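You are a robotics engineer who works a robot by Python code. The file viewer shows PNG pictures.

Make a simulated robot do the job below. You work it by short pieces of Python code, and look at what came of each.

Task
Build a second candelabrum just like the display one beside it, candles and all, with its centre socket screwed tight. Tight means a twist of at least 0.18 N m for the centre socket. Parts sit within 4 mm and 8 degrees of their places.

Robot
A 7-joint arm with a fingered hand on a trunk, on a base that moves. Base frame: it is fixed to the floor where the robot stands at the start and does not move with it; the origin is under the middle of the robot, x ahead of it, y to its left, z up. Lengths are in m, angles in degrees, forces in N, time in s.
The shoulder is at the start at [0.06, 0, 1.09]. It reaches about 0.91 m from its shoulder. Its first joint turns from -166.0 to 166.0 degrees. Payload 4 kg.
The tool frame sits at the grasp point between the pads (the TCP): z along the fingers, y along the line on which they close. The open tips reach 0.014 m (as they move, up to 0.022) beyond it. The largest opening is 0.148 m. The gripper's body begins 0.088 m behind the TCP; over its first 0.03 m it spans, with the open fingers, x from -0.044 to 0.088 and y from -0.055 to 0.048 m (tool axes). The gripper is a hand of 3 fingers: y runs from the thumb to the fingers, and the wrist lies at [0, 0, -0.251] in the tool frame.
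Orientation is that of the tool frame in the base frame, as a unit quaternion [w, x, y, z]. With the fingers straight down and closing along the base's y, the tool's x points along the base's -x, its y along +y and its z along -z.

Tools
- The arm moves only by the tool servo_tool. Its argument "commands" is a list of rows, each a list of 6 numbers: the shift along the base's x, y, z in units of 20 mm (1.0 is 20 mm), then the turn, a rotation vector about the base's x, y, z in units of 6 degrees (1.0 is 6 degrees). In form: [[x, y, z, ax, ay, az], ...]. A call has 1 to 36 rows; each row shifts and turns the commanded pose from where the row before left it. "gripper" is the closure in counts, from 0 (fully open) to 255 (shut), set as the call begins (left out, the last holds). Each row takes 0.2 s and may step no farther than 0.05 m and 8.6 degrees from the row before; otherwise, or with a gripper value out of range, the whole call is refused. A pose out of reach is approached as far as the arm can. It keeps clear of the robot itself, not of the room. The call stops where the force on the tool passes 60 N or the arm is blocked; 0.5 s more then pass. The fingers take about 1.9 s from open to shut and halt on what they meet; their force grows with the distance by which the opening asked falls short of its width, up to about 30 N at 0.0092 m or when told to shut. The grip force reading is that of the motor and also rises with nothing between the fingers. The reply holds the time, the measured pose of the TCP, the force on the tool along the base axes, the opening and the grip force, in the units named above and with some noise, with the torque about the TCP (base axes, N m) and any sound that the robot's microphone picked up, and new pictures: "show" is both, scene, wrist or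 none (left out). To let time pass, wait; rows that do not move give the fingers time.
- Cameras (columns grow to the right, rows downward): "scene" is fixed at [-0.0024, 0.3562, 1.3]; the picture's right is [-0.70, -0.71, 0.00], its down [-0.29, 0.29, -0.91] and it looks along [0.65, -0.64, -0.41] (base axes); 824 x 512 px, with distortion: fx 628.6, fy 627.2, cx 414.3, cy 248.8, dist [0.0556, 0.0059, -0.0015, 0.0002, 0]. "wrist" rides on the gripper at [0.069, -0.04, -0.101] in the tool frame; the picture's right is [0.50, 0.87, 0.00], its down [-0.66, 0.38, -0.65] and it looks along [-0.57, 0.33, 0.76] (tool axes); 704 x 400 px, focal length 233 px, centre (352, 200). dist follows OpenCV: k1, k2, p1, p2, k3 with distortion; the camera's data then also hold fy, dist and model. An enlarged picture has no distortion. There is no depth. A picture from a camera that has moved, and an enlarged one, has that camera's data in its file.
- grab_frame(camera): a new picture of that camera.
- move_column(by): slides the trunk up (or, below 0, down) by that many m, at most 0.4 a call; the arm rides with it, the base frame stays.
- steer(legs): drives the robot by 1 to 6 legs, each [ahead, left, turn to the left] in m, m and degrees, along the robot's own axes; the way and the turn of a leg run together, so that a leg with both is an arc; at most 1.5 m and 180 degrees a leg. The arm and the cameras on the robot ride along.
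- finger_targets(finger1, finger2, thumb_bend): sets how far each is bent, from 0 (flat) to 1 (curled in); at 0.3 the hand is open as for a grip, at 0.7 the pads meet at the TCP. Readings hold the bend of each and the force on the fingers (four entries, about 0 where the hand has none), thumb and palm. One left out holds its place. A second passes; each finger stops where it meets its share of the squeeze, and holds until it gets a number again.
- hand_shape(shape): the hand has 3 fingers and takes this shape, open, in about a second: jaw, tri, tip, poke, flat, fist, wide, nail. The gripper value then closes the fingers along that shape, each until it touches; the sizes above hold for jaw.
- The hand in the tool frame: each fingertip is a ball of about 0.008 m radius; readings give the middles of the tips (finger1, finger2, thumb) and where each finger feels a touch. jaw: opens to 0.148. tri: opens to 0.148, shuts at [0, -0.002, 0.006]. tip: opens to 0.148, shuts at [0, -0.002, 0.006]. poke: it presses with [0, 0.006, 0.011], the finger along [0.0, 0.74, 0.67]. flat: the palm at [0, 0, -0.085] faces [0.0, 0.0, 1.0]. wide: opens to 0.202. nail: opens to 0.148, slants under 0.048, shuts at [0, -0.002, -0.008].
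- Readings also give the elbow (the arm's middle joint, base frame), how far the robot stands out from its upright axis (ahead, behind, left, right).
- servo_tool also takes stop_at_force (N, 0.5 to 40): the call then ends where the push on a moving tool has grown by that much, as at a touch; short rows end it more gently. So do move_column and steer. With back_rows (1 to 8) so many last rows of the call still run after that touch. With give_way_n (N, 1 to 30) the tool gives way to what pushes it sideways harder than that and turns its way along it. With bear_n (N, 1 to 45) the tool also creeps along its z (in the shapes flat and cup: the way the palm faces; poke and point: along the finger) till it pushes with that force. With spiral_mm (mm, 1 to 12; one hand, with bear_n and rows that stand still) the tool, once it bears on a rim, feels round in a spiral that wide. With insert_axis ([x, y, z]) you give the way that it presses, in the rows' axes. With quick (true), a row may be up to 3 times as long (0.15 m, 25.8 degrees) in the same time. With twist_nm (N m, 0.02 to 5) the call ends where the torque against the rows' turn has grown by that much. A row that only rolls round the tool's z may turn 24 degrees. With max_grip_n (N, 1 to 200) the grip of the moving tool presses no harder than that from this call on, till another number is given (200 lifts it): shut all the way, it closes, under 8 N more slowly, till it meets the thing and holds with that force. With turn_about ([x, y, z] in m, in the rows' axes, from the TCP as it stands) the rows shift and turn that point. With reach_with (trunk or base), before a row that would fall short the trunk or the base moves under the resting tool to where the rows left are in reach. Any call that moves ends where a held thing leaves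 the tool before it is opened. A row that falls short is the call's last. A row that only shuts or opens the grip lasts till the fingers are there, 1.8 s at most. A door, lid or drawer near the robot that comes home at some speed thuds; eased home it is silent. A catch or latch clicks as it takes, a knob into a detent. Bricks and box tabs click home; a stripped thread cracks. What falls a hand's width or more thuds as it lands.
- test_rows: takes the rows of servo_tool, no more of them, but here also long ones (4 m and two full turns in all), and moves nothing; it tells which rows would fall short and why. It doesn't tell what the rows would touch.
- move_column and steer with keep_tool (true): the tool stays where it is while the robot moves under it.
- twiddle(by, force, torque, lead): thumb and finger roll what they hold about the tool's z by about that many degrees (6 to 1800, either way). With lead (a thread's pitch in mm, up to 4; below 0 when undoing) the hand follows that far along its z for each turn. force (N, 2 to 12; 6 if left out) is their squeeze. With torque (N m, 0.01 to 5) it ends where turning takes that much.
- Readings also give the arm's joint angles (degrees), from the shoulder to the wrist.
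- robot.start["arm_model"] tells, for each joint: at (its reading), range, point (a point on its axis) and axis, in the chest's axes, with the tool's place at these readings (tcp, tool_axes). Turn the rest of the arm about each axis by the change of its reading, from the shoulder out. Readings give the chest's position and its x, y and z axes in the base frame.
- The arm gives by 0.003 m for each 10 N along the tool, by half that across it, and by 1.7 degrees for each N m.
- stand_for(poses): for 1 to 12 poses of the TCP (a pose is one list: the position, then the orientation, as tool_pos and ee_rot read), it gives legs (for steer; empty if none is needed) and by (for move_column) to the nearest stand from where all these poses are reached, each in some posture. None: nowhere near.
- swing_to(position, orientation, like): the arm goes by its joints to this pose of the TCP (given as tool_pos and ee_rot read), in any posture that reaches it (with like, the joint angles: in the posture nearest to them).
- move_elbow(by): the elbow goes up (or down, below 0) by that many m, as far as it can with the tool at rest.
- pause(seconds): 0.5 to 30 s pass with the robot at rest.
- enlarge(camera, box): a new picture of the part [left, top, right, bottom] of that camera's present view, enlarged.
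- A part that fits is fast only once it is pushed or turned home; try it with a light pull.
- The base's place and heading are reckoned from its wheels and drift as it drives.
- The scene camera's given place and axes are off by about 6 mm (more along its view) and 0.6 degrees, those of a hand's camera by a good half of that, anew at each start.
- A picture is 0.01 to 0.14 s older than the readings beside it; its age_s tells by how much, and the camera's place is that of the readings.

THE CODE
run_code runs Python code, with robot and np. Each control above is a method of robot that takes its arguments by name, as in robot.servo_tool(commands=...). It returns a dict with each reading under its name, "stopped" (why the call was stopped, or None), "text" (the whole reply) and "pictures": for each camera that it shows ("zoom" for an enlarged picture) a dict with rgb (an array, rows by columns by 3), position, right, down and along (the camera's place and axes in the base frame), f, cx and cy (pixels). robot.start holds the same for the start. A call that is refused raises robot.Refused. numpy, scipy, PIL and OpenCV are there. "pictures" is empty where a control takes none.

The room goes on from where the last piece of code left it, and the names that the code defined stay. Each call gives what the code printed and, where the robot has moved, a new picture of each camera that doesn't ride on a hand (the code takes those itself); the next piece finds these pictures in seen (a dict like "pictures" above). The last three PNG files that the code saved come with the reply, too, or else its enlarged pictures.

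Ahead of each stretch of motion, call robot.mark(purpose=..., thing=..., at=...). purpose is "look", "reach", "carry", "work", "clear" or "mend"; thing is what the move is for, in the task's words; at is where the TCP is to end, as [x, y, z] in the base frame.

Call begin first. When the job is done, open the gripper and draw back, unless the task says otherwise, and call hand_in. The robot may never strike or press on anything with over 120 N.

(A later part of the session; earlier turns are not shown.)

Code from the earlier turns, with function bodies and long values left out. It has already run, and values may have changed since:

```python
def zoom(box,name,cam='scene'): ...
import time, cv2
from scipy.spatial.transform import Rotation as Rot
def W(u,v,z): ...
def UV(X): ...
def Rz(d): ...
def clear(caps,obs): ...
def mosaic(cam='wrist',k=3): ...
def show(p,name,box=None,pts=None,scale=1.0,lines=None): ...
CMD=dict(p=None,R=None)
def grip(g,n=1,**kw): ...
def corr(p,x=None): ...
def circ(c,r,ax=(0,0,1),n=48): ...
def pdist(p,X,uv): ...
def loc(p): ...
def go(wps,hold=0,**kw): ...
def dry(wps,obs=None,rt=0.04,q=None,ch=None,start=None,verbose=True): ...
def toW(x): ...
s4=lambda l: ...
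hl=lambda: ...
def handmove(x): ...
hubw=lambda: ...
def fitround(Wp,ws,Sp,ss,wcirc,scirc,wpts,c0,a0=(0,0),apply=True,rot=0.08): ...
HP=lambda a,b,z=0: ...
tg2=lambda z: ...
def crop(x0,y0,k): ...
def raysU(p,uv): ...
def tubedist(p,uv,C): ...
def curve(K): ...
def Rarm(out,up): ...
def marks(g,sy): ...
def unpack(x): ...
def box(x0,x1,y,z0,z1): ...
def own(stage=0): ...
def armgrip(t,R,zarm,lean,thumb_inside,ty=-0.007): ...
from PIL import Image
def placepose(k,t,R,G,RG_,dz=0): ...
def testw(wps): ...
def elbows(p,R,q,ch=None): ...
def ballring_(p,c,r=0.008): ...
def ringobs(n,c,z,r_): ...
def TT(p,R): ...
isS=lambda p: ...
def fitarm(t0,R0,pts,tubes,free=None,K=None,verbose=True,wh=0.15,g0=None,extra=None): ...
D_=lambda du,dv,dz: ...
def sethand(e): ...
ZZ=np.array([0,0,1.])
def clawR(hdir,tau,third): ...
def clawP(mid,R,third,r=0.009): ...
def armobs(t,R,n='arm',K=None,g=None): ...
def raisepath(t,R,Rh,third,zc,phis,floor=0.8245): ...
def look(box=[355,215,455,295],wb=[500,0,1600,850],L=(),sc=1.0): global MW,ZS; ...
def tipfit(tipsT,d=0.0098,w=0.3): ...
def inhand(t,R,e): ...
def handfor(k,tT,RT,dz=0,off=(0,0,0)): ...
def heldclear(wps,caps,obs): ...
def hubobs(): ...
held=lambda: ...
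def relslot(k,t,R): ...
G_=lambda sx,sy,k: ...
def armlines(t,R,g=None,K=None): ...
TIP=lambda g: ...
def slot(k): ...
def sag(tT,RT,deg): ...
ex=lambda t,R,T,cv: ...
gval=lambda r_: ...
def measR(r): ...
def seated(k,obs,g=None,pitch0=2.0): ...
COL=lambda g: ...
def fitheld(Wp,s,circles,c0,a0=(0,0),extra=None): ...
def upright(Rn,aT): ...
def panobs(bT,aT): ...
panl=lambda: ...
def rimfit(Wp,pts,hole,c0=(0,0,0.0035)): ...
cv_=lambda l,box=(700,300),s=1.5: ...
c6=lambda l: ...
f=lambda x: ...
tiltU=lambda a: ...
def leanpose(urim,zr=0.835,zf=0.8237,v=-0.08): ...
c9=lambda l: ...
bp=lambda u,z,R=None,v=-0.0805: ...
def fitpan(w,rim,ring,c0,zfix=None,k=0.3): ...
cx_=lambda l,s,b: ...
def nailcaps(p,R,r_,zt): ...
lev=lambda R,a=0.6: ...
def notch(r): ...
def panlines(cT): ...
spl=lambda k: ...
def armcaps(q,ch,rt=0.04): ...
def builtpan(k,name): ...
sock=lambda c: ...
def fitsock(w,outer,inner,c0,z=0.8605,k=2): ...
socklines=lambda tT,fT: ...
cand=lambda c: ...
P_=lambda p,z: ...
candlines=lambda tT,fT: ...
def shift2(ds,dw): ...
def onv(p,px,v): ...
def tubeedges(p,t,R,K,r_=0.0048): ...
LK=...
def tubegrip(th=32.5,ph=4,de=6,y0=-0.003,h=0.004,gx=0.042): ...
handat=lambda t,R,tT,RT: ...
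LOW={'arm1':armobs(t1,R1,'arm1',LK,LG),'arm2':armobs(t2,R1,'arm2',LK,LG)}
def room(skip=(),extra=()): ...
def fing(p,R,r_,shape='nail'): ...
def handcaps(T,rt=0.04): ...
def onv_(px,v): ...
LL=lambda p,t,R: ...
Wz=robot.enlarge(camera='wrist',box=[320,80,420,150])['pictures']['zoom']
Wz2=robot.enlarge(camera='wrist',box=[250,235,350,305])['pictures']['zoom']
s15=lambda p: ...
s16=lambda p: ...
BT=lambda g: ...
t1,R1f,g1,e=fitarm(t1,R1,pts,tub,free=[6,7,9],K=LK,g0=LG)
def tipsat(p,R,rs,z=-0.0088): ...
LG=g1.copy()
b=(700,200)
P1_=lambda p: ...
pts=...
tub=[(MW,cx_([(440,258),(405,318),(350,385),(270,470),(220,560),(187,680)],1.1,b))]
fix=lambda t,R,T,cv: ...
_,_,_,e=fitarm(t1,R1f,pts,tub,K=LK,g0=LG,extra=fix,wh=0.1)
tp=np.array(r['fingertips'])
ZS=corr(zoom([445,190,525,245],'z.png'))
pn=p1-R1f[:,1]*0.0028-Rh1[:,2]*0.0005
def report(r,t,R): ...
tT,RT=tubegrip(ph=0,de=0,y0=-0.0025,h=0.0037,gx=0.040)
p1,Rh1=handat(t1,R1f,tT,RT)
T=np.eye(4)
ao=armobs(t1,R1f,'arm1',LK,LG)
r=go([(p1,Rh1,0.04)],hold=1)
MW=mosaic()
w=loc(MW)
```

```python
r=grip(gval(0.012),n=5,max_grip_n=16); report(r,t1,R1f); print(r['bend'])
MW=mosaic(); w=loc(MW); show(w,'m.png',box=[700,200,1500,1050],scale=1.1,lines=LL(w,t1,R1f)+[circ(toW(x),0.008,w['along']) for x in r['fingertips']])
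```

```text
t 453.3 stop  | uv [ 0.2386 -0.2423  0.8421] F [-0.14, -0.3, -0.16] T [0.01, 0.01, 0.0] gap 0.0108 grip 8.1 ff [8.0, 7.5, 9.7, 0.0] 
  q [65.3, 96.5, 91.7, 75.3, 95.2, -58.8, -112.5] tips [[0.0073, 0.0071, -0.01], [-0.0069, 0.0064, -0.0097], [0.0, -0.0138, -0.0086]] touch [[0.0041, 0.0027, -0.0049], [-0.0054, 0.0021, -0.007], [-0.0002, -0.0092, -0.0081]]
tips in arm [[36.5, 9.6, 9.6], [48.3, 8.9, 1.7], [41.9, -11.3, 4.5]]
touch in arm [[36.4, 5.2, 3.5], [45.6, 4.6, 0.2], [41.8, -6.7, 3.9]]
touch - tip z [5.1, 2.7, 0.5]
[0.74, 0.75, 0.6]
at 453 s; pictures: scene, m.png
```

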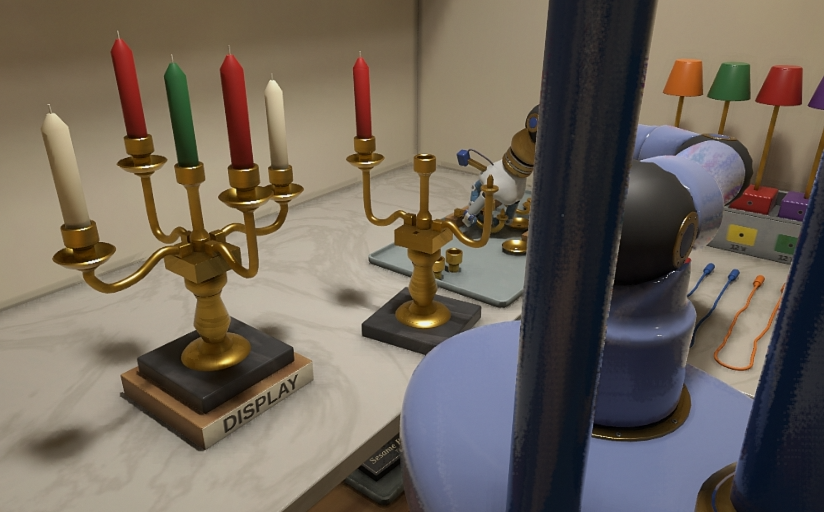

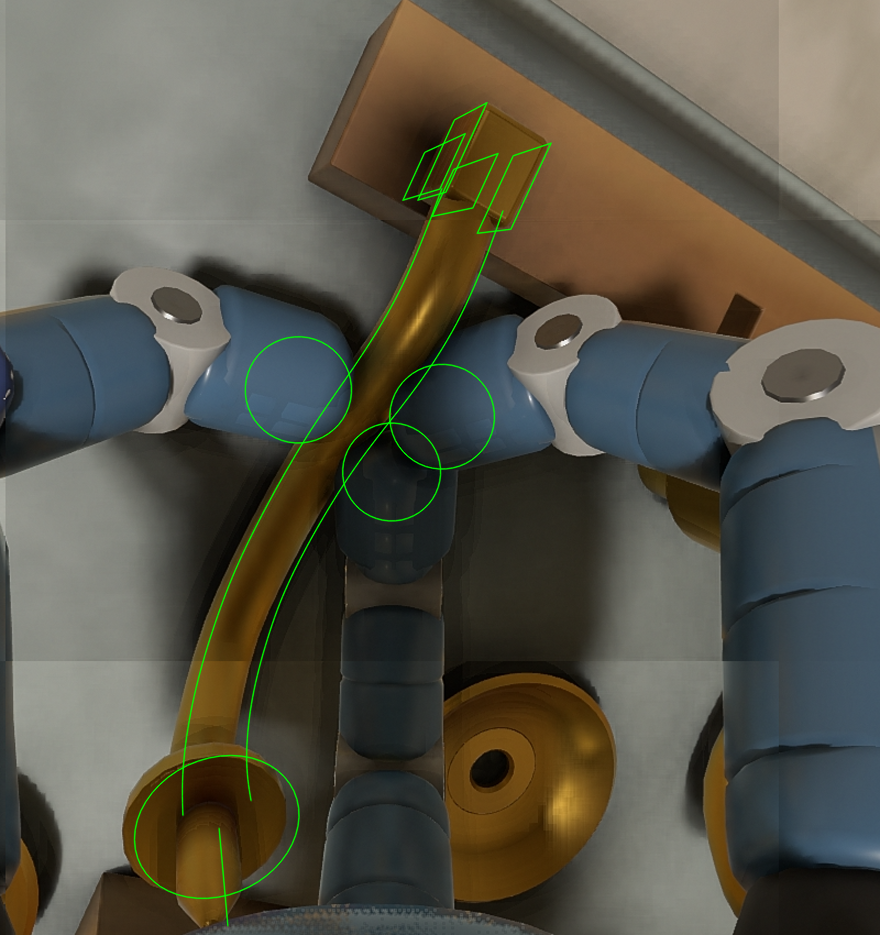

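```python
robot.mark(purpose='carry',thing='low arm to the left slot of the hub',at=[float(x) for x in handfor(1,tT,RT)[0]])
r=go([(CMD['p']+R1f[:,2]*0.04,Rh1,0.05)],stop_at_force=5); th_,Rhd=held(); report(r,th_,Rhd)
MW=mosaic(); w=loc(MW); show(w,'m.png',box=[700,200,1500,1100],scale=1.1,lines=LL(w,th_,Rhd))
ZS=corr(zoom([440,165,530,235],'z.png')); show(ZS,'z.png',scale=1.4,lines=LL(ZS,th_,Rhd))
```

```text
t 455.4 stop  | uv [ 0.2382 -0.2418  0.8817] F [0.2, 0.7, -0.3] T [-0.01, -0.03, -0.01] gap 0.0108 grip 8.6 ff [6.7, 7.7, 8.4, 0.0] 
  q [65.4, 93.4, 94.7, 76.0, 96.8, -62.3, -111.2] tips [[0.0073, 0.0071, -0.01], [-0.0078, 0.0065, -0.0099], [0.0, -0.0138, -0.0086]] touch [[0.0041, 0.0027, -0.0071], [-0.0044, 0.002, -0.0065], [-0.0002, -0.009, -0.0078]]
  cmd-meas mm [-0.5 -2.3 -1. ] deg [ 0.26 -0.05 -0.33]
tips in arm [[36.5, 9.6, 9.6], [49.2, 9.0, 1.4], [41.9, -11.3, 4.5]]
touch in arm [[37.6, 5.2, 5.4], [44.5, 4.5, 0.3], [41.6, -6.5, 3.7]]
touch - tip z [2.9, 3.4, 0.8]
at 455 s; pictures: scene, m.png, z.png
```

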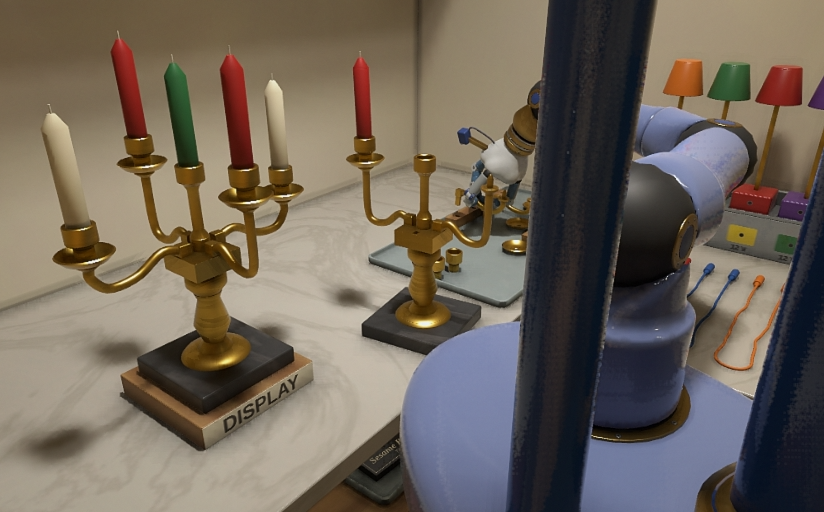

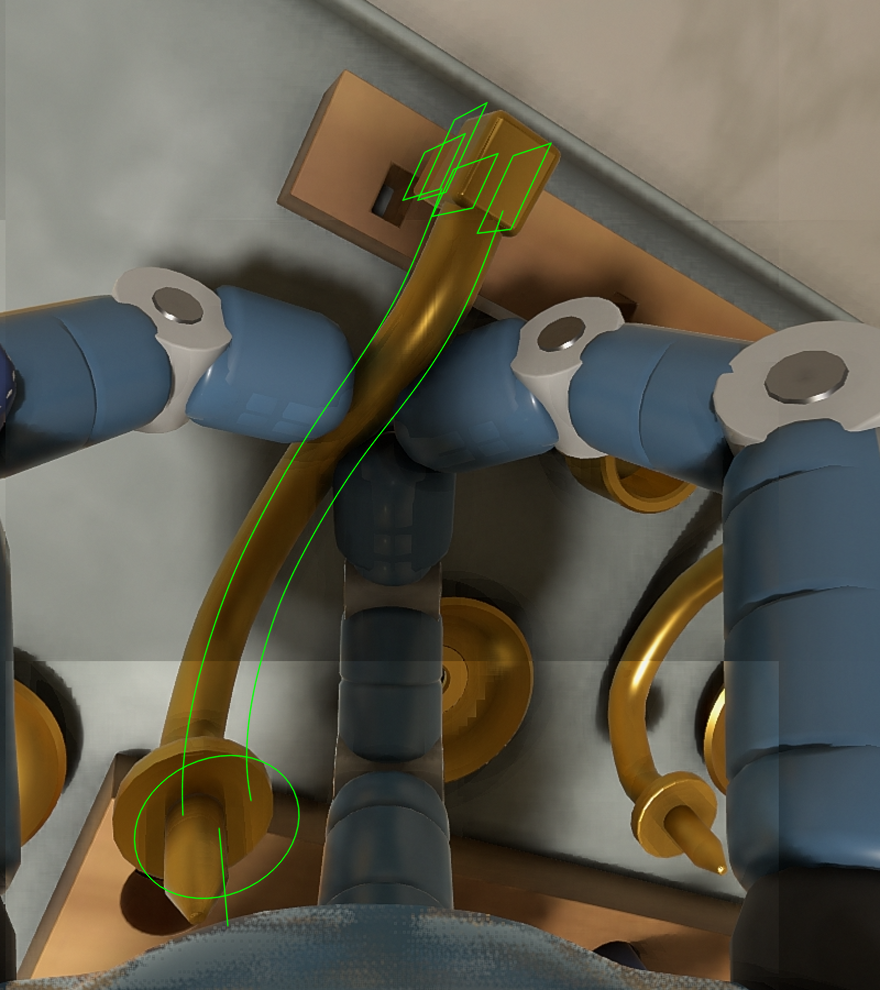

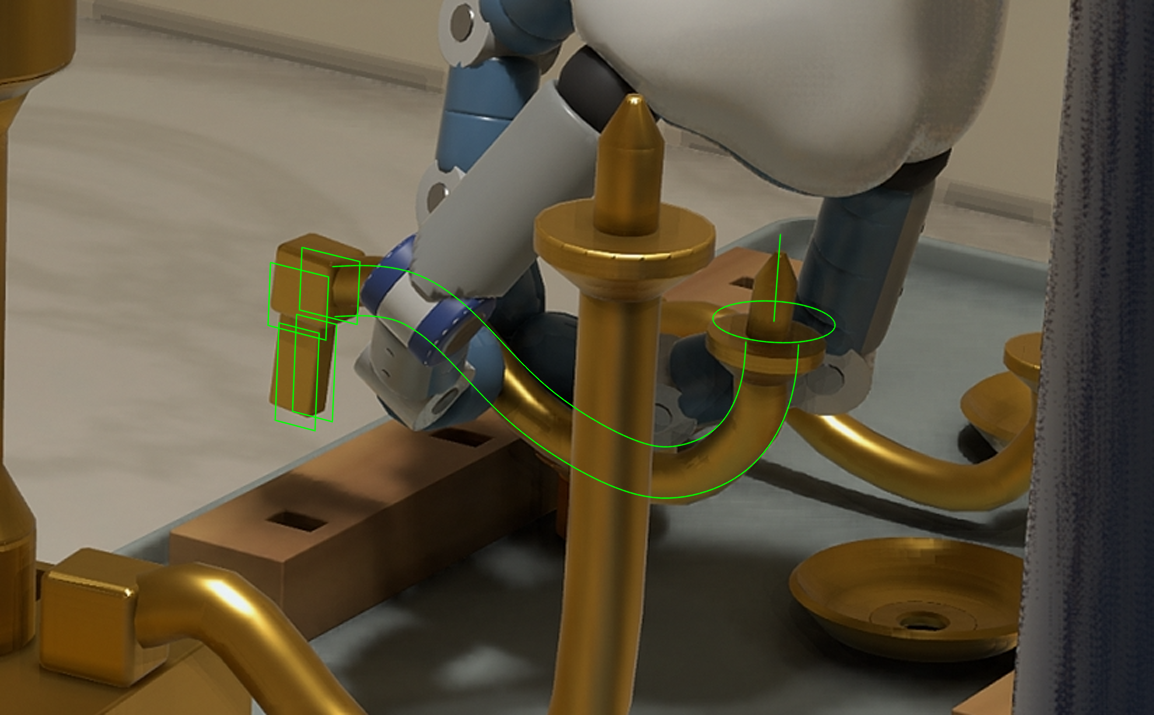

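```python
def wz():
    global Wz,Wz2
    Wz=robot.enlarge(camera='wrist',box=[330,70,430,140])['pictures']['zoom']; Wz2=robot.enlarge(camera='wrist',box=[245,275,345,355])['pictures']['zoom']
    ims=[np.clip((p['rgb']/255.)**0.65*255,0,255).astype(np.uint8) for p in (Wz,Wz2)]
    Image.fromarray(np.vstack([cv2.resize(i,None,fx=1.5,fy=1.5,interpolation=cv2.INTER_CUBIC) for i in ims])).save('m.png')
wz(); Zs=corr(zoom([455,178,495,208],'z.png'))
```

```text
at 455 s; pictures: m.png, z.png
```

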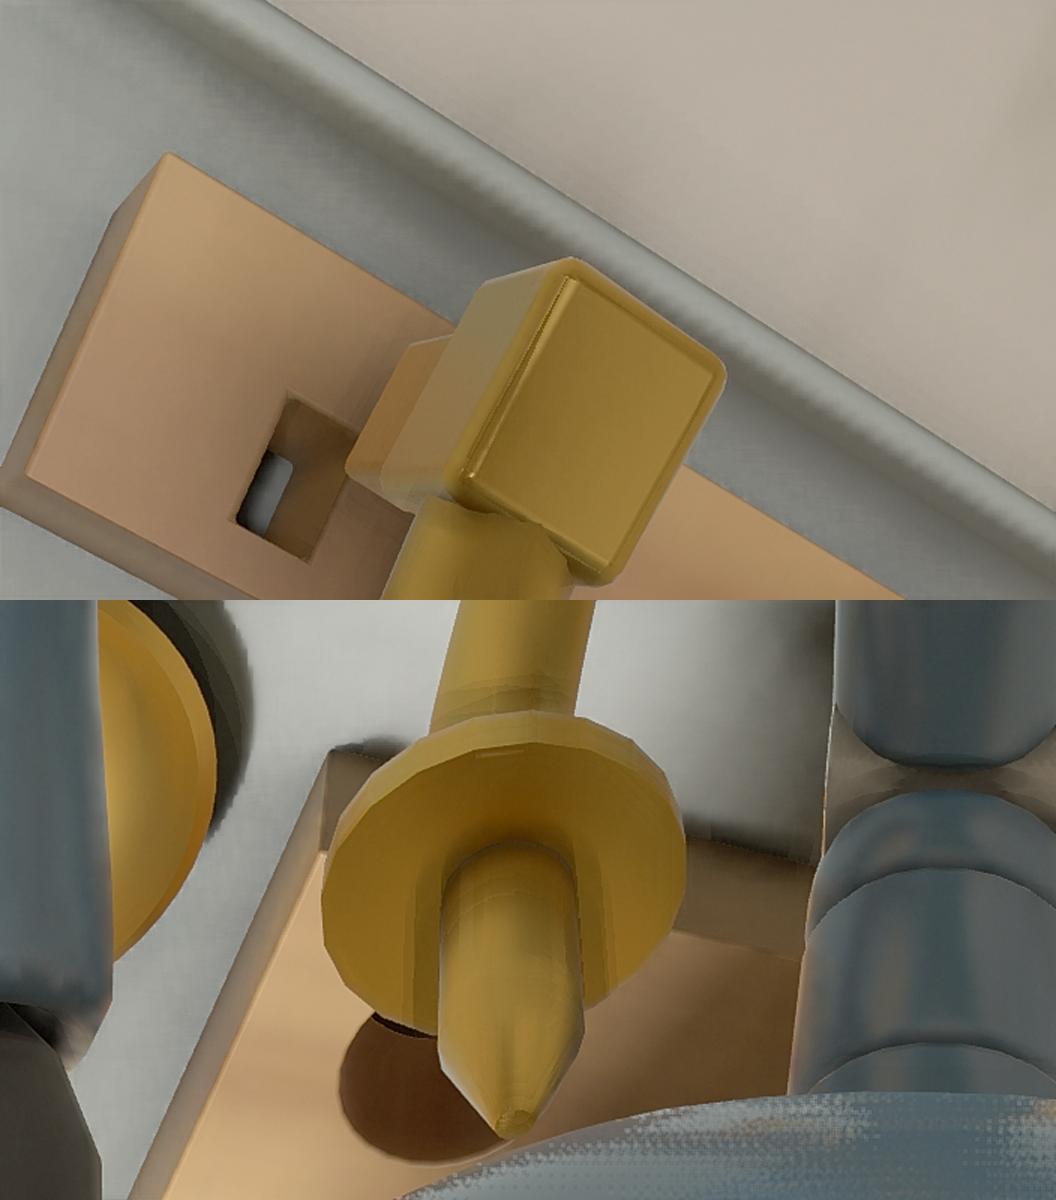

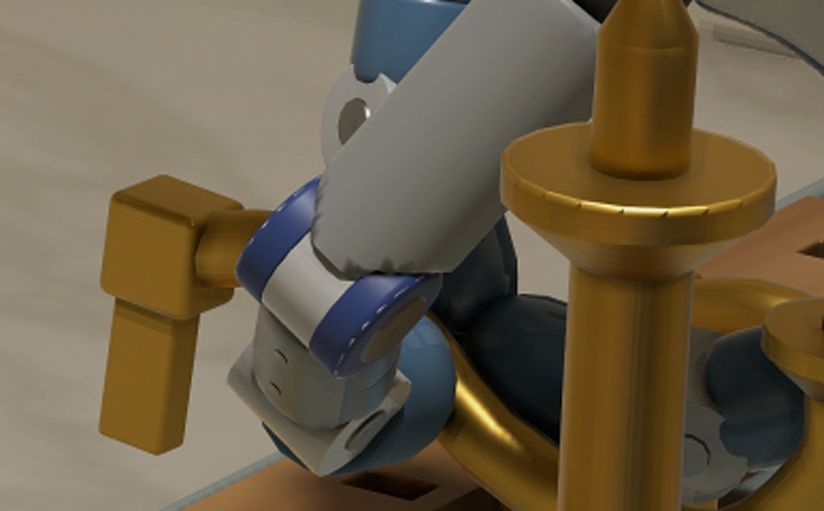

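```python
s15b=lambda p:(np.array(p,float)-[0,600])/1.5
pts=[(Wz,G_(-1,-1,'t'),s15((565,255))),(Wz,G_(-1,1,'t'),s15((727,366))),(Wz,G_(1,1,'t'),s15((613,586))),(Wz,G_(1,-1,'t'),s15((455,482))),(Wz,G_(-1,-1,'b'),s15((481,282))),(Wz,G_(1,-1,'b'),s15((376,488))),
 (Wz,G_(-1,-1,'p'),s15((408,343))),(Wz,G_(1,-1,'p'),s15((342,469))),
 (Wz2,COL,s15b((507,893))),(Wz2,TIP,s15b((513,1122))),
 (Zs,G_(-1,-1,'t'),(111,194)),(Zs,G_(-1,1,'t'),(162,172)),(Zs,G_(1,1,'t'),(243,200)),(Zs,G_(1,-1,'t'),(193,221)),(Zs,G_(-1,-1,'b'),(100,290)),(Zs,G_(1,-1,'b'),(184,321)),
 (Zs,G_(-1,-1,'p'),(98,435)),(Zs,G_(1,-1,'p'),(157,456)),(Zs,G_(1,1,'p'),(182,443)),(ZS,TIP,np.array((778,252))/1.4)]
th_,Rhd,_,e=fitarm(th_,Rhd,pts,[],K=LK,g0=LG)
tT,RT=inhand(th_,Rhd,e); sethand(e)
pL,RL_=handfor(1,tT,RT,dz=0.028)
print(UV(pL),'wrist',UV(pL-RL_[:,2]*0.251))
LOW.pop('arm1')
heldcaps=lambda:[(n,a,b_,r_) for n,a,b_,r_ in armobs(tT,RT,'held',LK,LG)]
Rm=Rz(-35)@CMD['R']
w1=[(W(0.20,-0.17,0.99),Rz(-12)@CMD['R'],0.2,0.04)]
w2=[(W(0.09,-0.03,1.16),Rm,0.25,0.06),(W(0.07,0.15,1.16),Rz(-72)@CMD['R'],0.22,0.04),(pL+ZZ*0.09+D_(0,0.004,0),RL_,0.15,0.03),(pL,RL_,0.1)]
dry(w1+w2,room(),rt=0.014); heldclear(w1+w2,heldcaps(),room())
```

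```text
arm [ 0.2751 -0.2416  0.8871] axes(uv)
 [[-0.997 -0.034 -0.063]
 [ 0.036 -0.999 -0.02 ]
 [-0.062 -0.022  0.998]] 
 hand err [0.4 0.2 0.2] [ 0.2   0.25 -0.08] g [  6.6   5.6  12.8   4.6   3.1  20.1 100.7  40.1   4.8  23.2  11.1   1.1] 
 res [ 0.4 -0.3  0.5 -0.   0.1  0.1 -0.3  0.   0.2 -0.2 -0.   0.  -0.5  0.3 -0.4  0.2 -0.1 -0.1  0.1 -0.1 -0.4 -0.  -0.4  0.3  0.1  0.3  0.   0.1 -0.3 -0.1 -0.2
 -0.4  0.2 -0.2  0.2 -0.2  0.6 -0.1  0.2  0.3]
in tool t [ 0.0343 -0.0018  0.0154] axes
 [[-0.871 -0.049  0.489]
 [-0.044  0.999  0.023]
 [-0.489 -0.001 -0.872]] tilt in hand 29.3 tilt world 3.8 tips in arm [[0.0355, 0.0102, 0.0092], [0.0487, 0.0104, 0.0017], [0.0421, -0.0103, 0.004]]
[0.0894 0.1729 1.0029] wrist [0.0774 0.2951 1.2218]
rows 23 ikerr 0.0000 clear 0.0198 ('f1m', 'ccup') q_end [ 91.  -0. 131. 135. 144. -54.  28.] elbow [-0.169  0.242  1.427] margin [70. 26.  2. 12. 20. 29. 64.] maxstep 11.0
 test: every row is in reach
 held clear (np.float64(0.0008), 'heldblk', 'ccup')
at 455 s; pictures: scene
```

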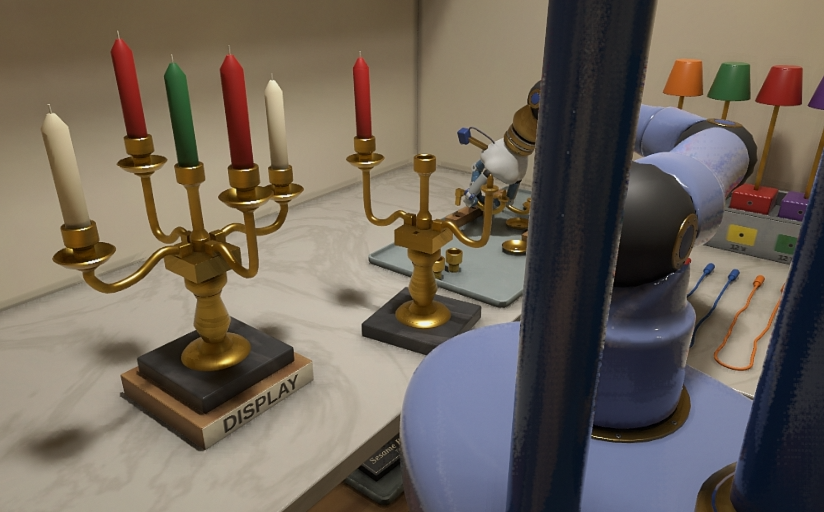

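```python
out1=slot(1)[1][:,0]; Rc=CMD['R'].copy()
w2=[(W(0.08,-0.02,1.125),Rz(-35)@Rc,0.25,0.06),(W(0.07,0.15,1.135),Rz(-72)@Rc,0.22,0.04),(pL+ZZ*0.11+out1*0.018,RL_,0.15,0.02),(pL+ZZ*0.025+out1*0.014,RL_,0.12,0.015),(pL,RL_,0.06)]
dry(w1+w2,room(),rt=0.014); heldclear(w1+w2,heldcaps(),room())
W_old=(Wz,Wz2)
r=go(w1); report(r,*held()); wz()
```

```text
rows 23 ikerr 0.0000 clear 0.0205 ('f1m', 'ccup') q_end [ 89.  -0. 130. 135. 144. -54.  28.] elbow [-0.169  0.243  1.427] margin [70. 26.  5. 12. 20. 32. 64.] maxstep 12.0
 test: every row is in reach
 held clear (np.float64(0.0031), 'heldblk', 'ccol')
t 457.0 stop  | uv [ 0.1995 -0.166   0.9908] F [0.0, -0.2, -0.6] T [-0.01, -0.05, 0.02] gap 0.0108 grip 9.1 ff [6.8, 7.8, 8.5, 0.0] 
  q [76.0, 80.9, 99.4, 102.5, 94.0, -64.4, -78.1] tips [[0.0073, 0.0071, -0.01], [-0.0078, 0.0065, -0.0099], [0.0, -0.0138, -0.0086]] touch [[0.0022, 0.0033, -0.0062], [-0.0031, 0.0017, -0.0055], [0.0003, -0.0088, -0.0075]]
  cmd-meas mm [ 1.6 -3.6  0.1] deg [-0.11 -0.66 -0.13]
tips in arm [[35.5, 10.2, 9.2], [48.7, 10.4, 1.7], [42.1, -10.3, 4.0]]
touch in arm [[38.3, 6.7, 3.3], [42.6, 5.4, 0.1], [41.1, -5.3, 3.3]]
touch - tip z [3.8, 4.4, 1.1]
at 457 s; pictures: scene, m.png
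```

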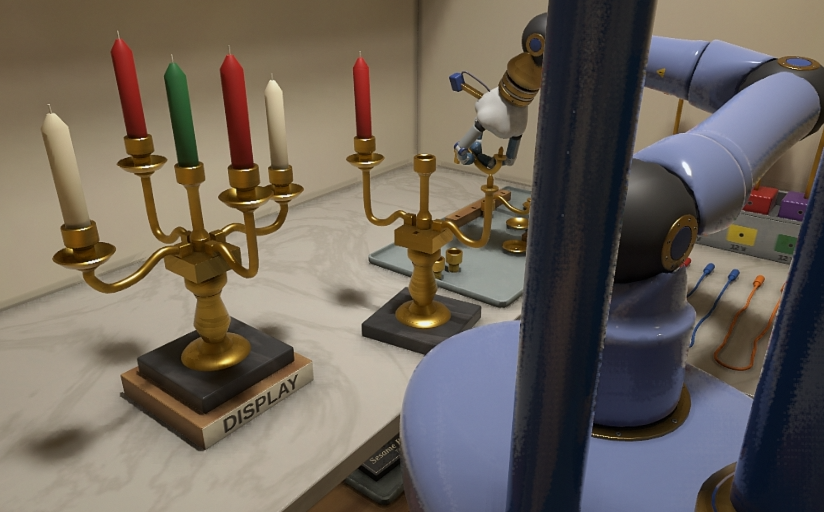

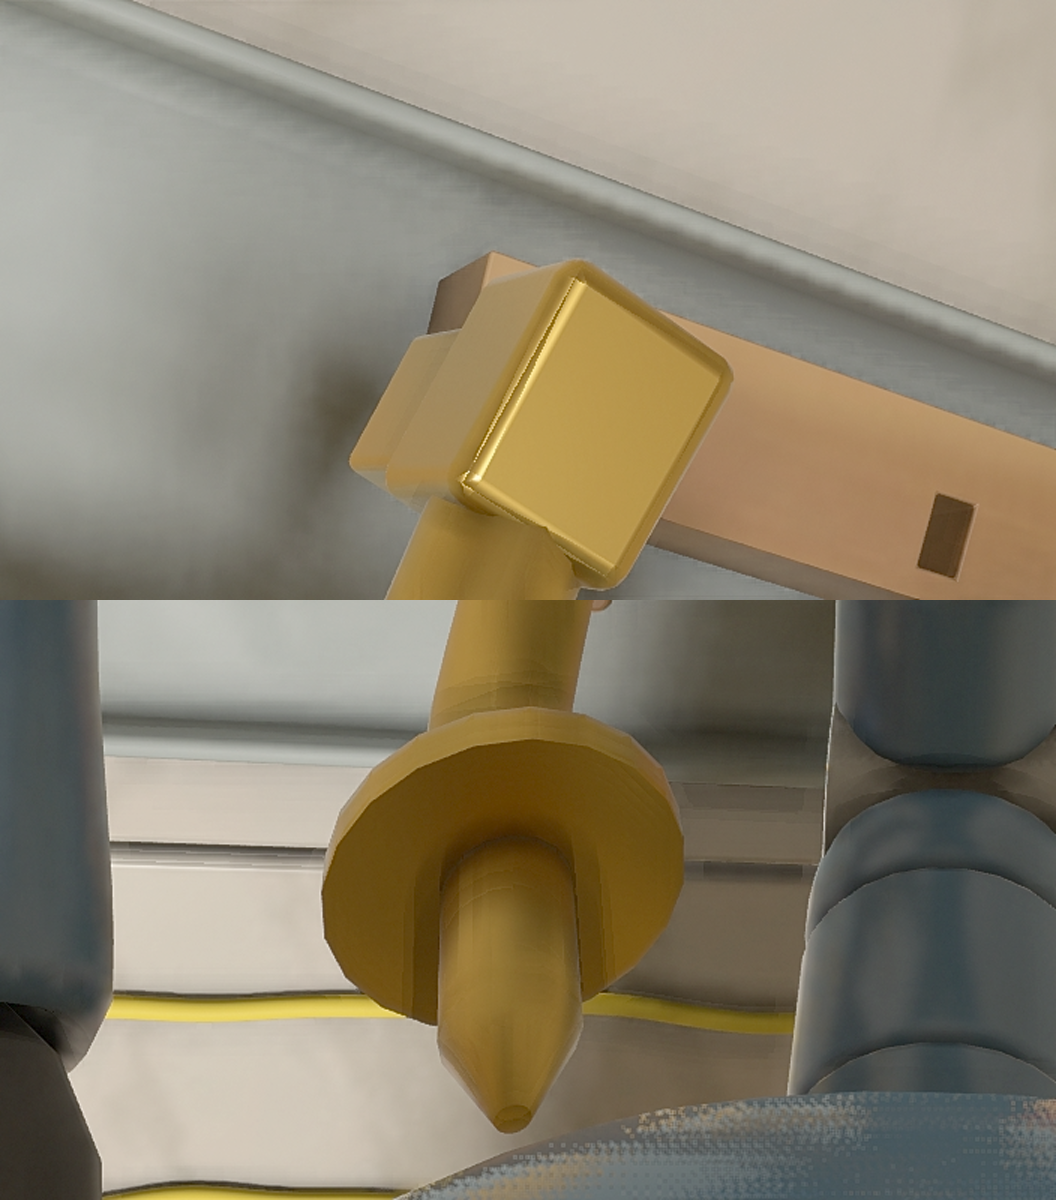

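```python
r=go(w2); th_,Rhd=held(); report(r,th_,Rhd); wz()
ZS=corr(zoom([385,185,455,245],'z.png')); show(ZS,'z.png',scale=1.5,lines=LL(ZS,th_,Rhd)[2:]+hubw())
```

```text
t 461.5 stop  | uv [0.0886 0.1751 1.0038] F [0.6, 0.4, -0.6] T [0.0, 0.01, -0.01] gap 0.0109 grip 9.1 ff [5.3, 5.3, 7.7, 0.0] 
  q [66.5, -0.6, 107.8, 135.3, 143.9, -54.5, 28.5] tips [[0.0072, 0.0072, -0.0118], [-0.0065, 0.0065, -0.01], [0.0, -0.0138, -0.0086]] touch [[0.0052, 0.0019, -0.0073], [-0.0052, 0.0013, -0.0058], [0.0003, -0.0082, -0.0076]]
  cmd-meas mm [ 1.  -1.7 -1.3] deg [-0.26 -0.2  -0.22]
tips in arm [[36.5, 10.3, 10.8], [47.6, 10.3, 2.5], [42.1, -10.3, 4.0]]
touch in arm [[36.3, 5.1, 5.7], [44.6, 5.1, -0.7], [41.1, -4.7, 3.4]]
touch - tip z [4.5, 4.2, 1.0]
at 461 s; pictures: scene, m.png, z.png
```

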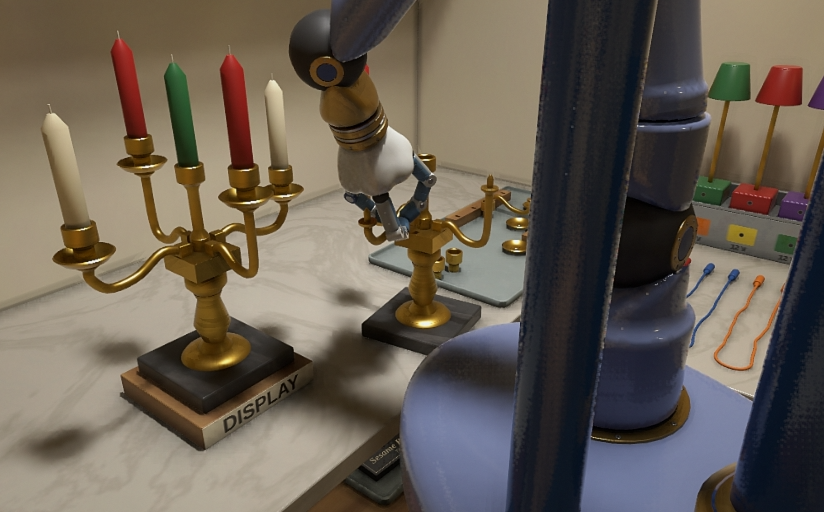

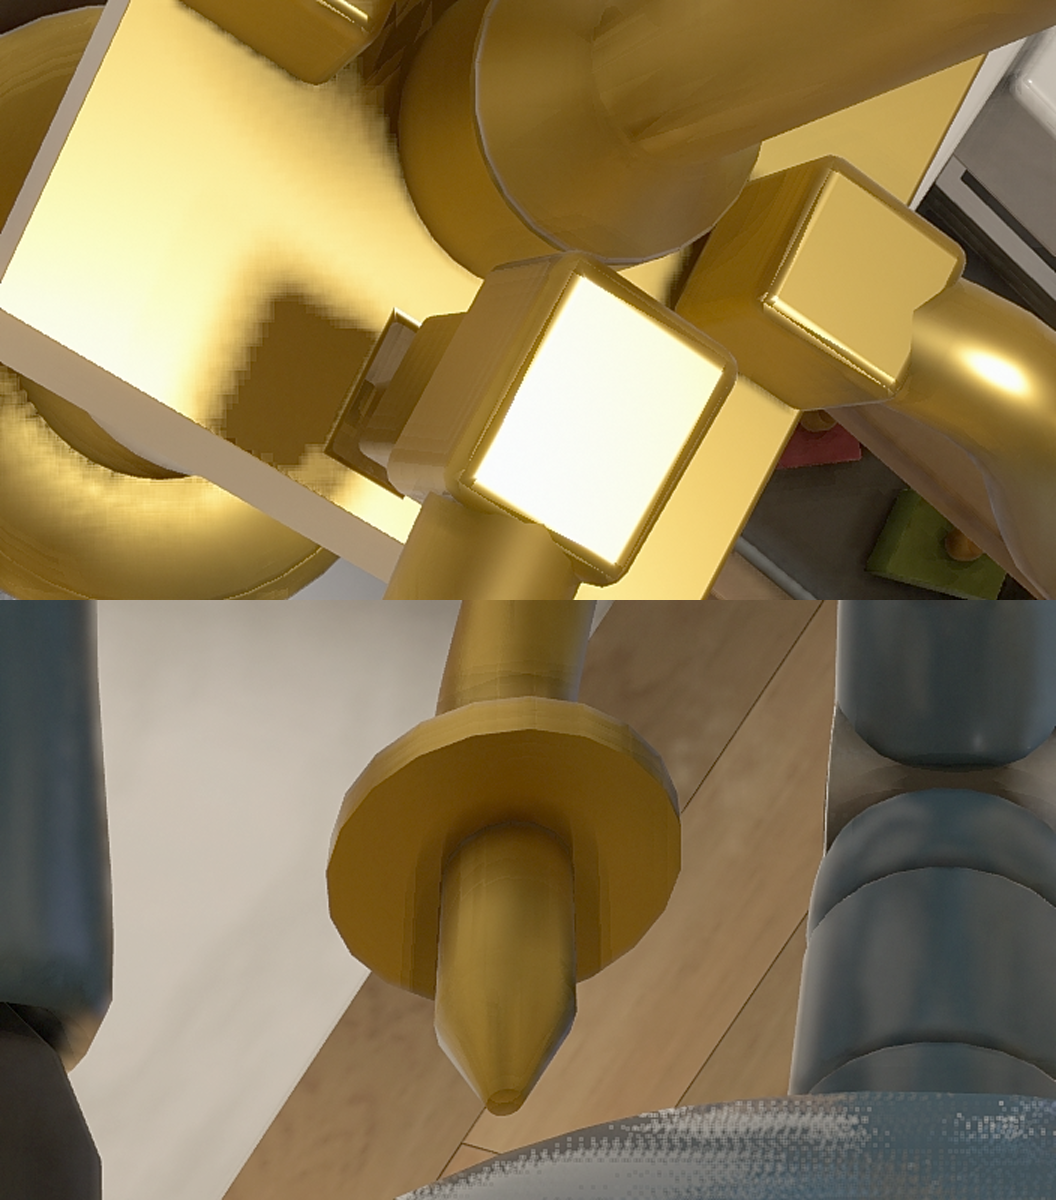

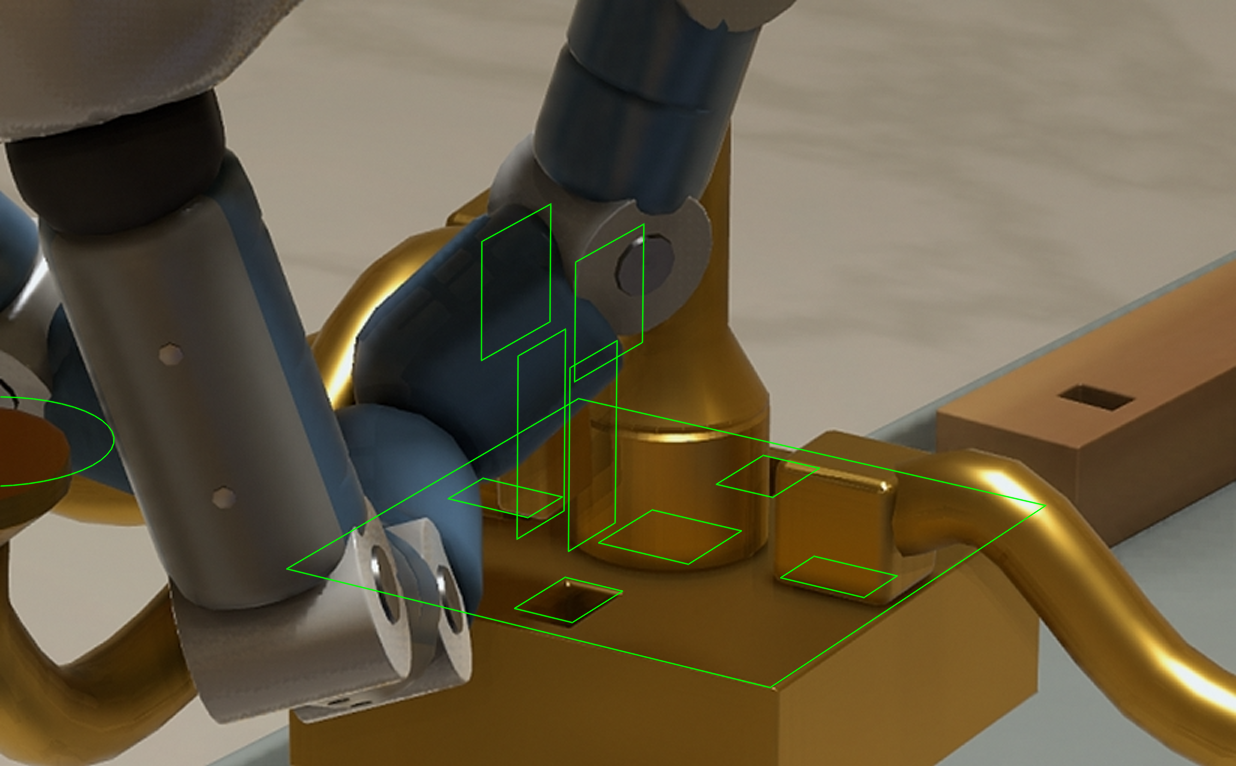

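```python
def enh(p,name,g=0.7,scale=1.0,lines=None,box=None):
    q_=dict(p); a=p['rgb'].astype(float); lo,hi=np.percentile(a,0.5),np.percentile(a,99.5); q_['rgb']=np.clip((a-lo)/(hi-lo),0,1)**g*255; show(q_,name,scale=scale,lines=lines,box=box)
Zs=corr(zoom([405,205,435,230],'z.png')); enh(Zs,'z.png',scale=1.4)
Zc_=corr(zoom([350,200,400,250],'z2.png')); enh(Zc_,'z2.png',scale=1.0)
Wh=robot.enlarge(camera='wrist',box=[300,30,480,170])['pictures']['zoom']; show(loc(Wh),'m.png',scale=2.0,lines=hubw())
```

```text
at 461 s; pictures: z.png, z2.png, m.png
```

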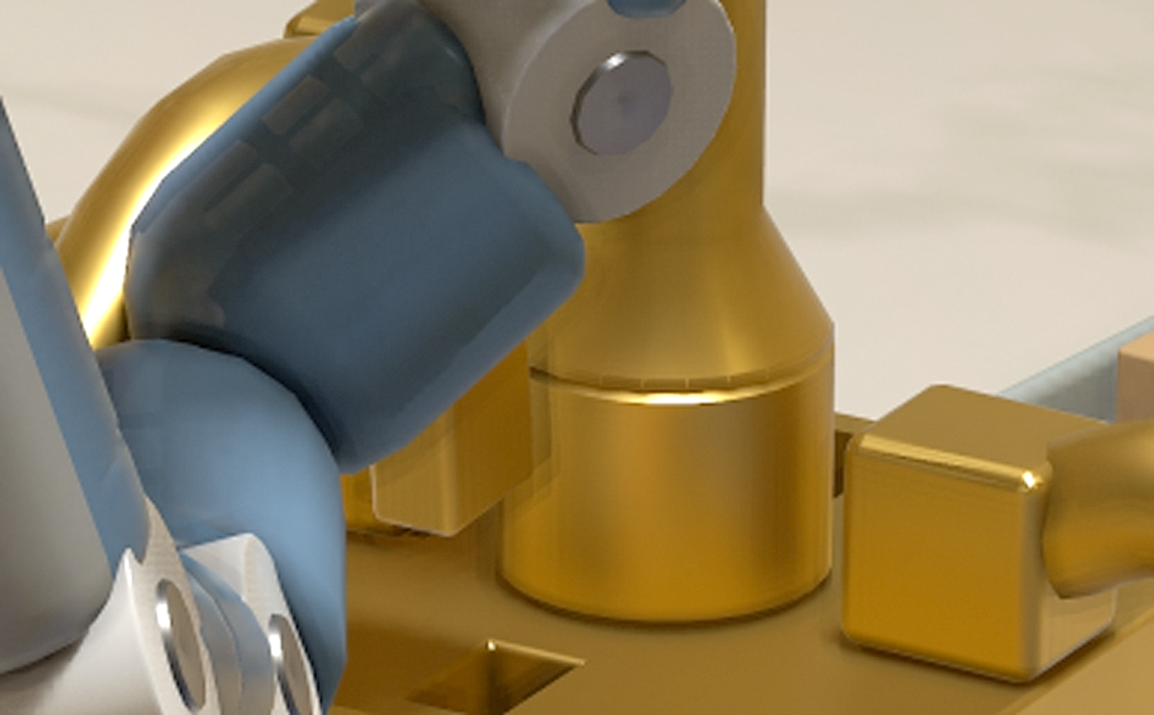

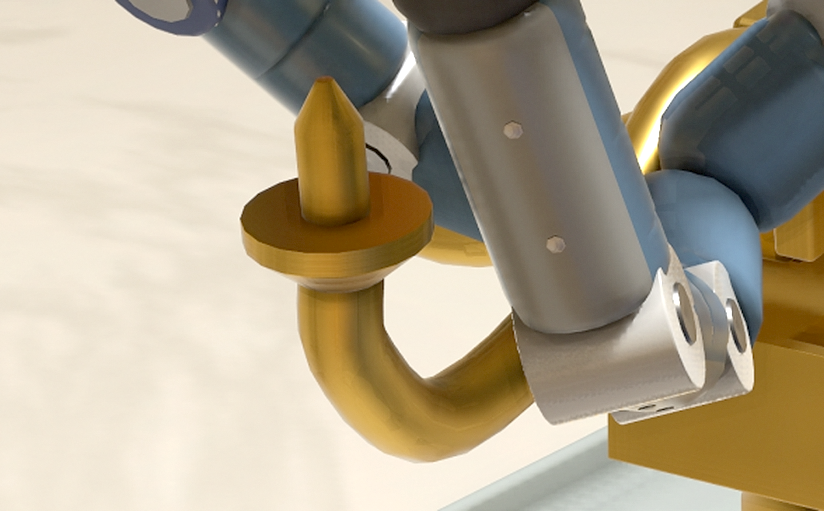

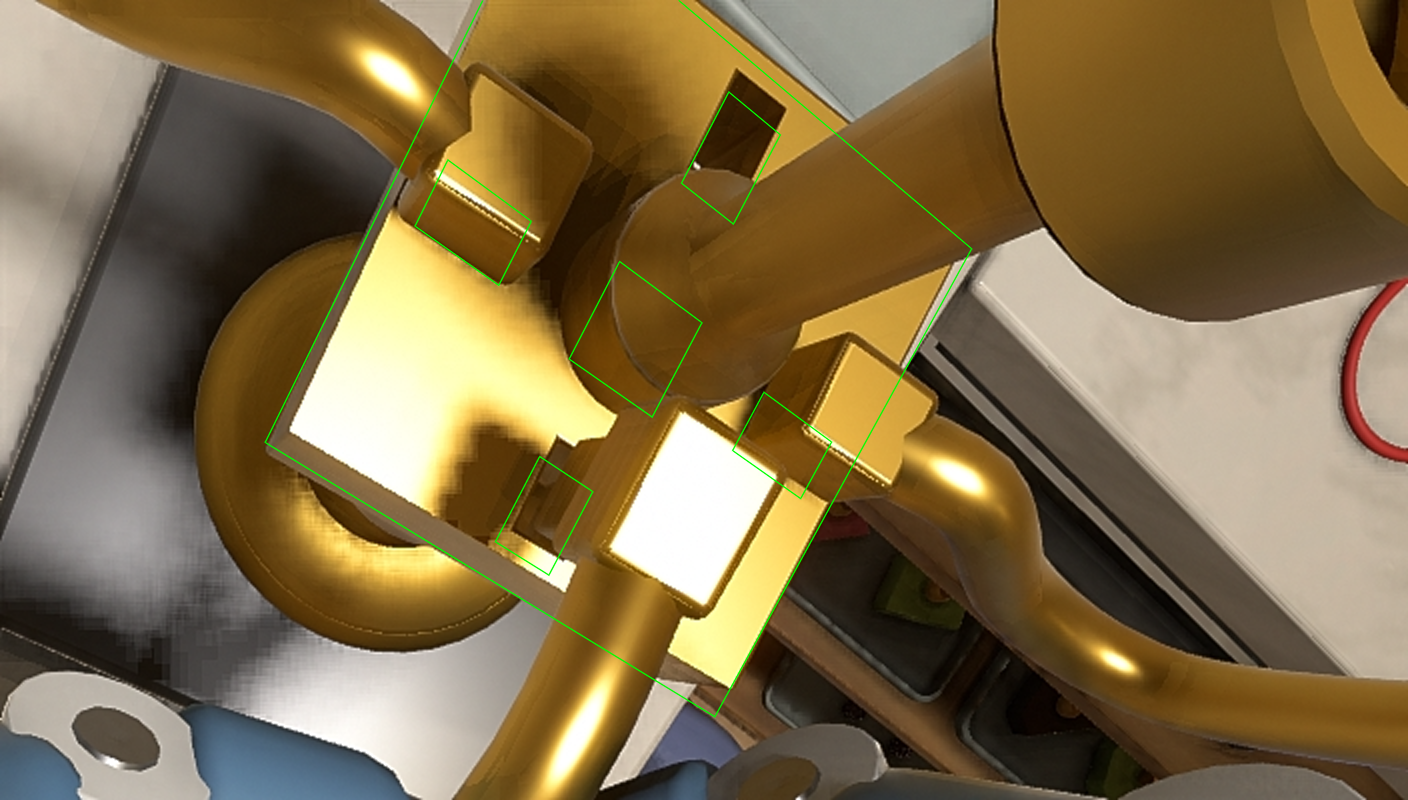

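```python
s14=lambda p:np.array(p,float)/1.4; s2=lambda p:np.array(p,float)/2
pts=[(Wz,G_(-1,-1,'t'),s15((573,251))),(Wz,G_(-1,1,'t'),s15((740,368))),(Wz,G_(1,1,'t'),s15((615,588))),(Wz,G_(1,-1,'t'),s15((456,483))),(Wz,G_(-1,-1,'b'),s15((490,268))),
 (Wz,G_(-1,-1,'p'),s15((423,318))),(Wz,G_(1,-1,'p'),s15((354,445))),
 (Wz2,COL,s15b((506,868))),(Wz2,TIP,s15b((503,1100))),
 (Zs,G_(1,-1,'p'),s14((373,525))),(Zs,G_(1,1,'p'),s14((452,539))),(Zc_,COL,(337,213)),(Zc_,TIP,(325,78))]
h=0.0292
hub=[(Wh,HP(h,h),s2((290,430))),(Wh,HP(-h,h),s2((730,688))),(Wh,HP(0.0035,-0.0255),s2((738,69))),(Wh,HP(-0.0035,-0.0255),s2((787,107))),(Wz,HP(0.0035,0.0155),s15((395,309))),(Wz,HP(0.0035,0.0255),s15((325,453)))]
ex=lambda t,R,T,cv:np.concatenate([pdist(cv(p),X,uv) for p,X,uv in hub])
th_,Rhd,_,e=fitarm(th_,Rhd,pts,[],K=LK,g0=LG,extra=ex,wh=0.05)
relslot(1,th_,Rhd); tT,RT=inhand(th_,Rhd,e); sethand(e)
show(loc(Wz),'m.png',scale=1.5,lines=LL(loc(Wz),th_,Rhd)[2:]+hubw()); enh(Zs,'z.png',scale=1.4,lines=LL(Zs,th_,Rhd)[2:]+hubw())
```

```text
arm [0.0978 0.139  1.0099] axes(uv)
 [[-0.091 -0.996  0.005]
 [ 0.995 -0.091  0.049]
 [-0.049  0.01   0.999]] 
 hand err [0.9 3.4 1.8] [ 0.22  0.13 -0.91] g [  6.6   5.6  12.8   4.6   3.1  20.1 100.7  40.1   4.8  23.2  11.1   1.1] 
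 res [ 0.2 -0.3  0.3 -0.4  0.2  0.1 -0.4  0.1  0.2 -0.1 -0.4  0.4 -0.3  0.4 -0.  -0.   0.1 -0.1 -0.1 -0.3  0.4  0.  -0.2  0.2  0.1 -0.1 -0.5 -0.4  0.1  0.5  0.1
  0.1  0.4  0.5 -0.3  0.2  0.2 -1. ]
peg end in slot frame mm [ 1.7 -1.4 11.7] root [ 2.7 -1.6 31.8] turn deg [ 0.6  2.8 -0.3]
in tool t [ 0.0356 -0.0022  0.0137] axes
 [[-0.896 -0.036  0.442]
 [-0.033  0.999  0.013]
 [-0.442 -0.003 -0.897]] tilt in hand 26.2 tilt world 2.8 tips in arm [[0.0364, 0.0105, 0.0104], [0.0479, 0.0103, 0.0028], [0.0421, -0.0102, 0.0041]]
at 461 s; pictures: m.png, z.png
```

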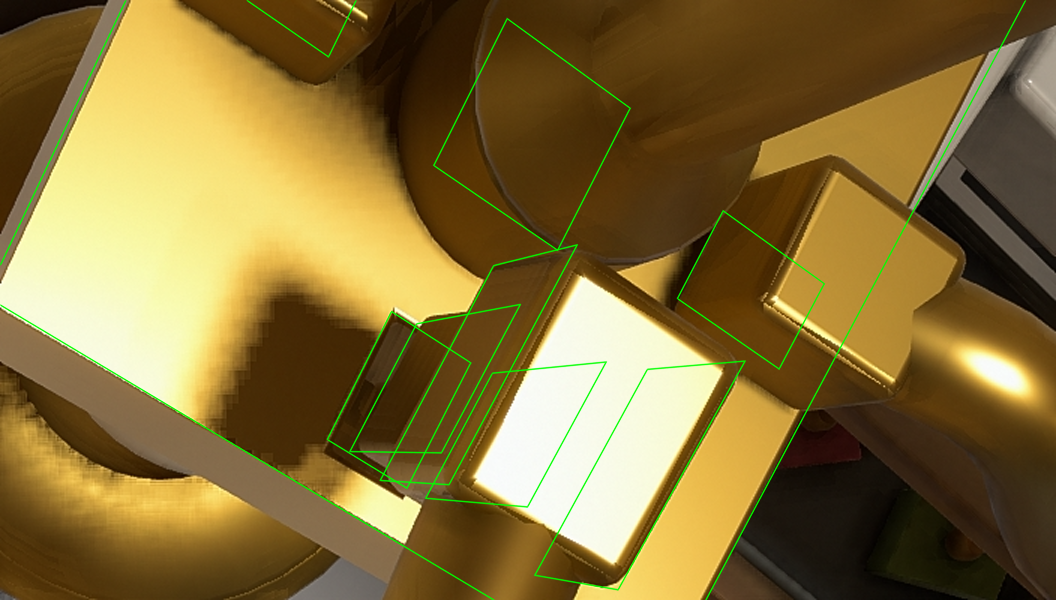

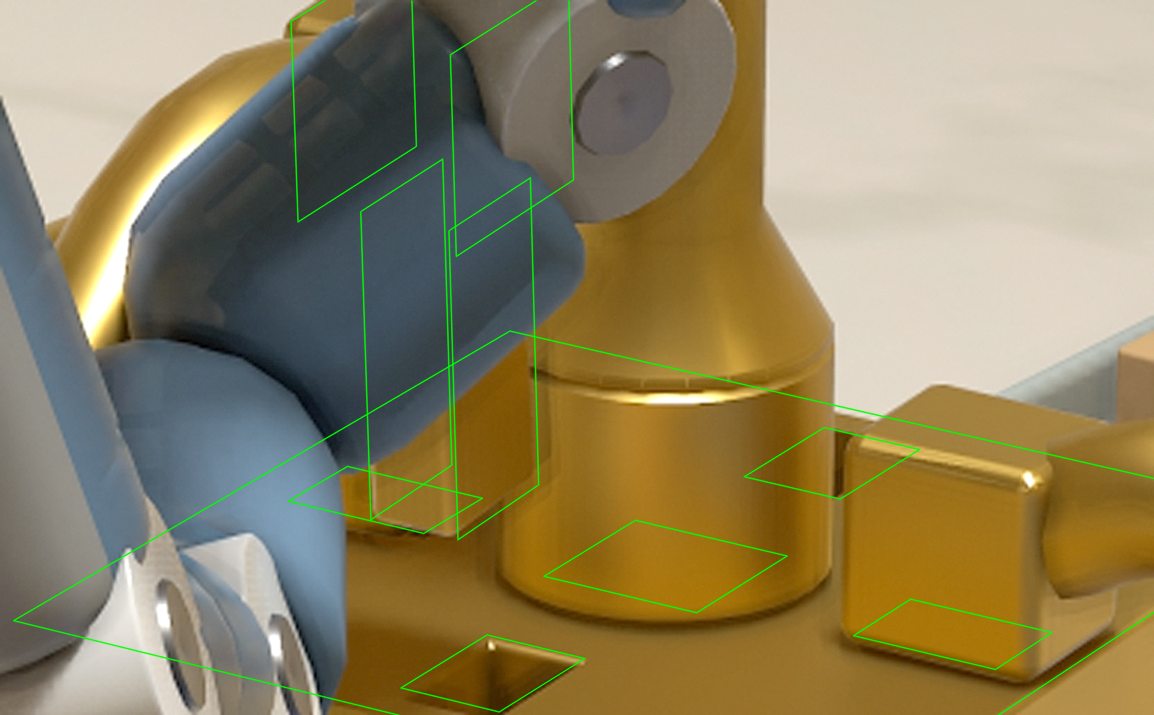

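```python
def pegpose(k,dz,pitch=0.,off=(0,0),roll=0.,yaw=0.):
    "hand pose that puts the peg's end dz above the hub's top"
    ts,Rs=slot(k); Ra=Rs@Rot.from_rotvec(np.radians([roll,pitch,yaw])).as_matrix(); t=ts+Rs@np.array([off[0],off[1],dz])-Ra@np.array([0,0,-LG[5]])
    return handat(t,Ra,tT,RT)
p_,R_=pegpose(1,0.0015,pitch=-1.2,off=(0.0,0))
r=go([(p_,R_,0.03)]); th_,Rhd=held(); report(r,th_,Rhd); wz()
Zs=corr(zoom([405,213,435,238],'z.png')); enh(Zs,'z.png',scale=1.4,lines=LL(Zs,th_,Rhd)[2:]+hubw()[4:5])
Zc_=corr(zoom([350,200,400,250],'z2.png')); enh(Zc_,'z2.png',scale=1.0,lines=LL(Zc_,th_,Rhd)[2:])
```

```text
t 462.9 stop  | uv [0.0869 0.1731 0.9963] F [0.2, -0.5, -0.5] T [-0.04, 0.01, 0.01] gap 0.0108 grip 8.0 ff [5.3, 6.3, 8.5, 0.0] 
  q [66.9, 2.7, 106.5, 136.4, 143.3, -52.4, 27.5] tips [[0.0072, 0.0072, -0.0118], [-0.0065, 0.0065, -0.01], [0.0, -0.0138, -0.0086]] touch [[0.0046, 0.0017, -0.0068], [-0.0051, 0.0008, -0.0056], [0.0011, -0.0088, -0.0081]]
  cmd-meas mm [1.7 0.1 1.2] deg [-0.71 -0.41  0.78]
tips in arm [[36.4, 10.5, 10.4], [47.9, 10.3, 2.8], [42.1, -10.2, 4.1]]
touch in arm [[36.7, 5.1, 4.7], [44.9, 4.5, -0.6], [40.7, -5.3, 4.2]]
touch - tip z [5.0, 4.4, 0.5]
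at 463 s; pictures: scene, m.png, z.png, z2.png
```

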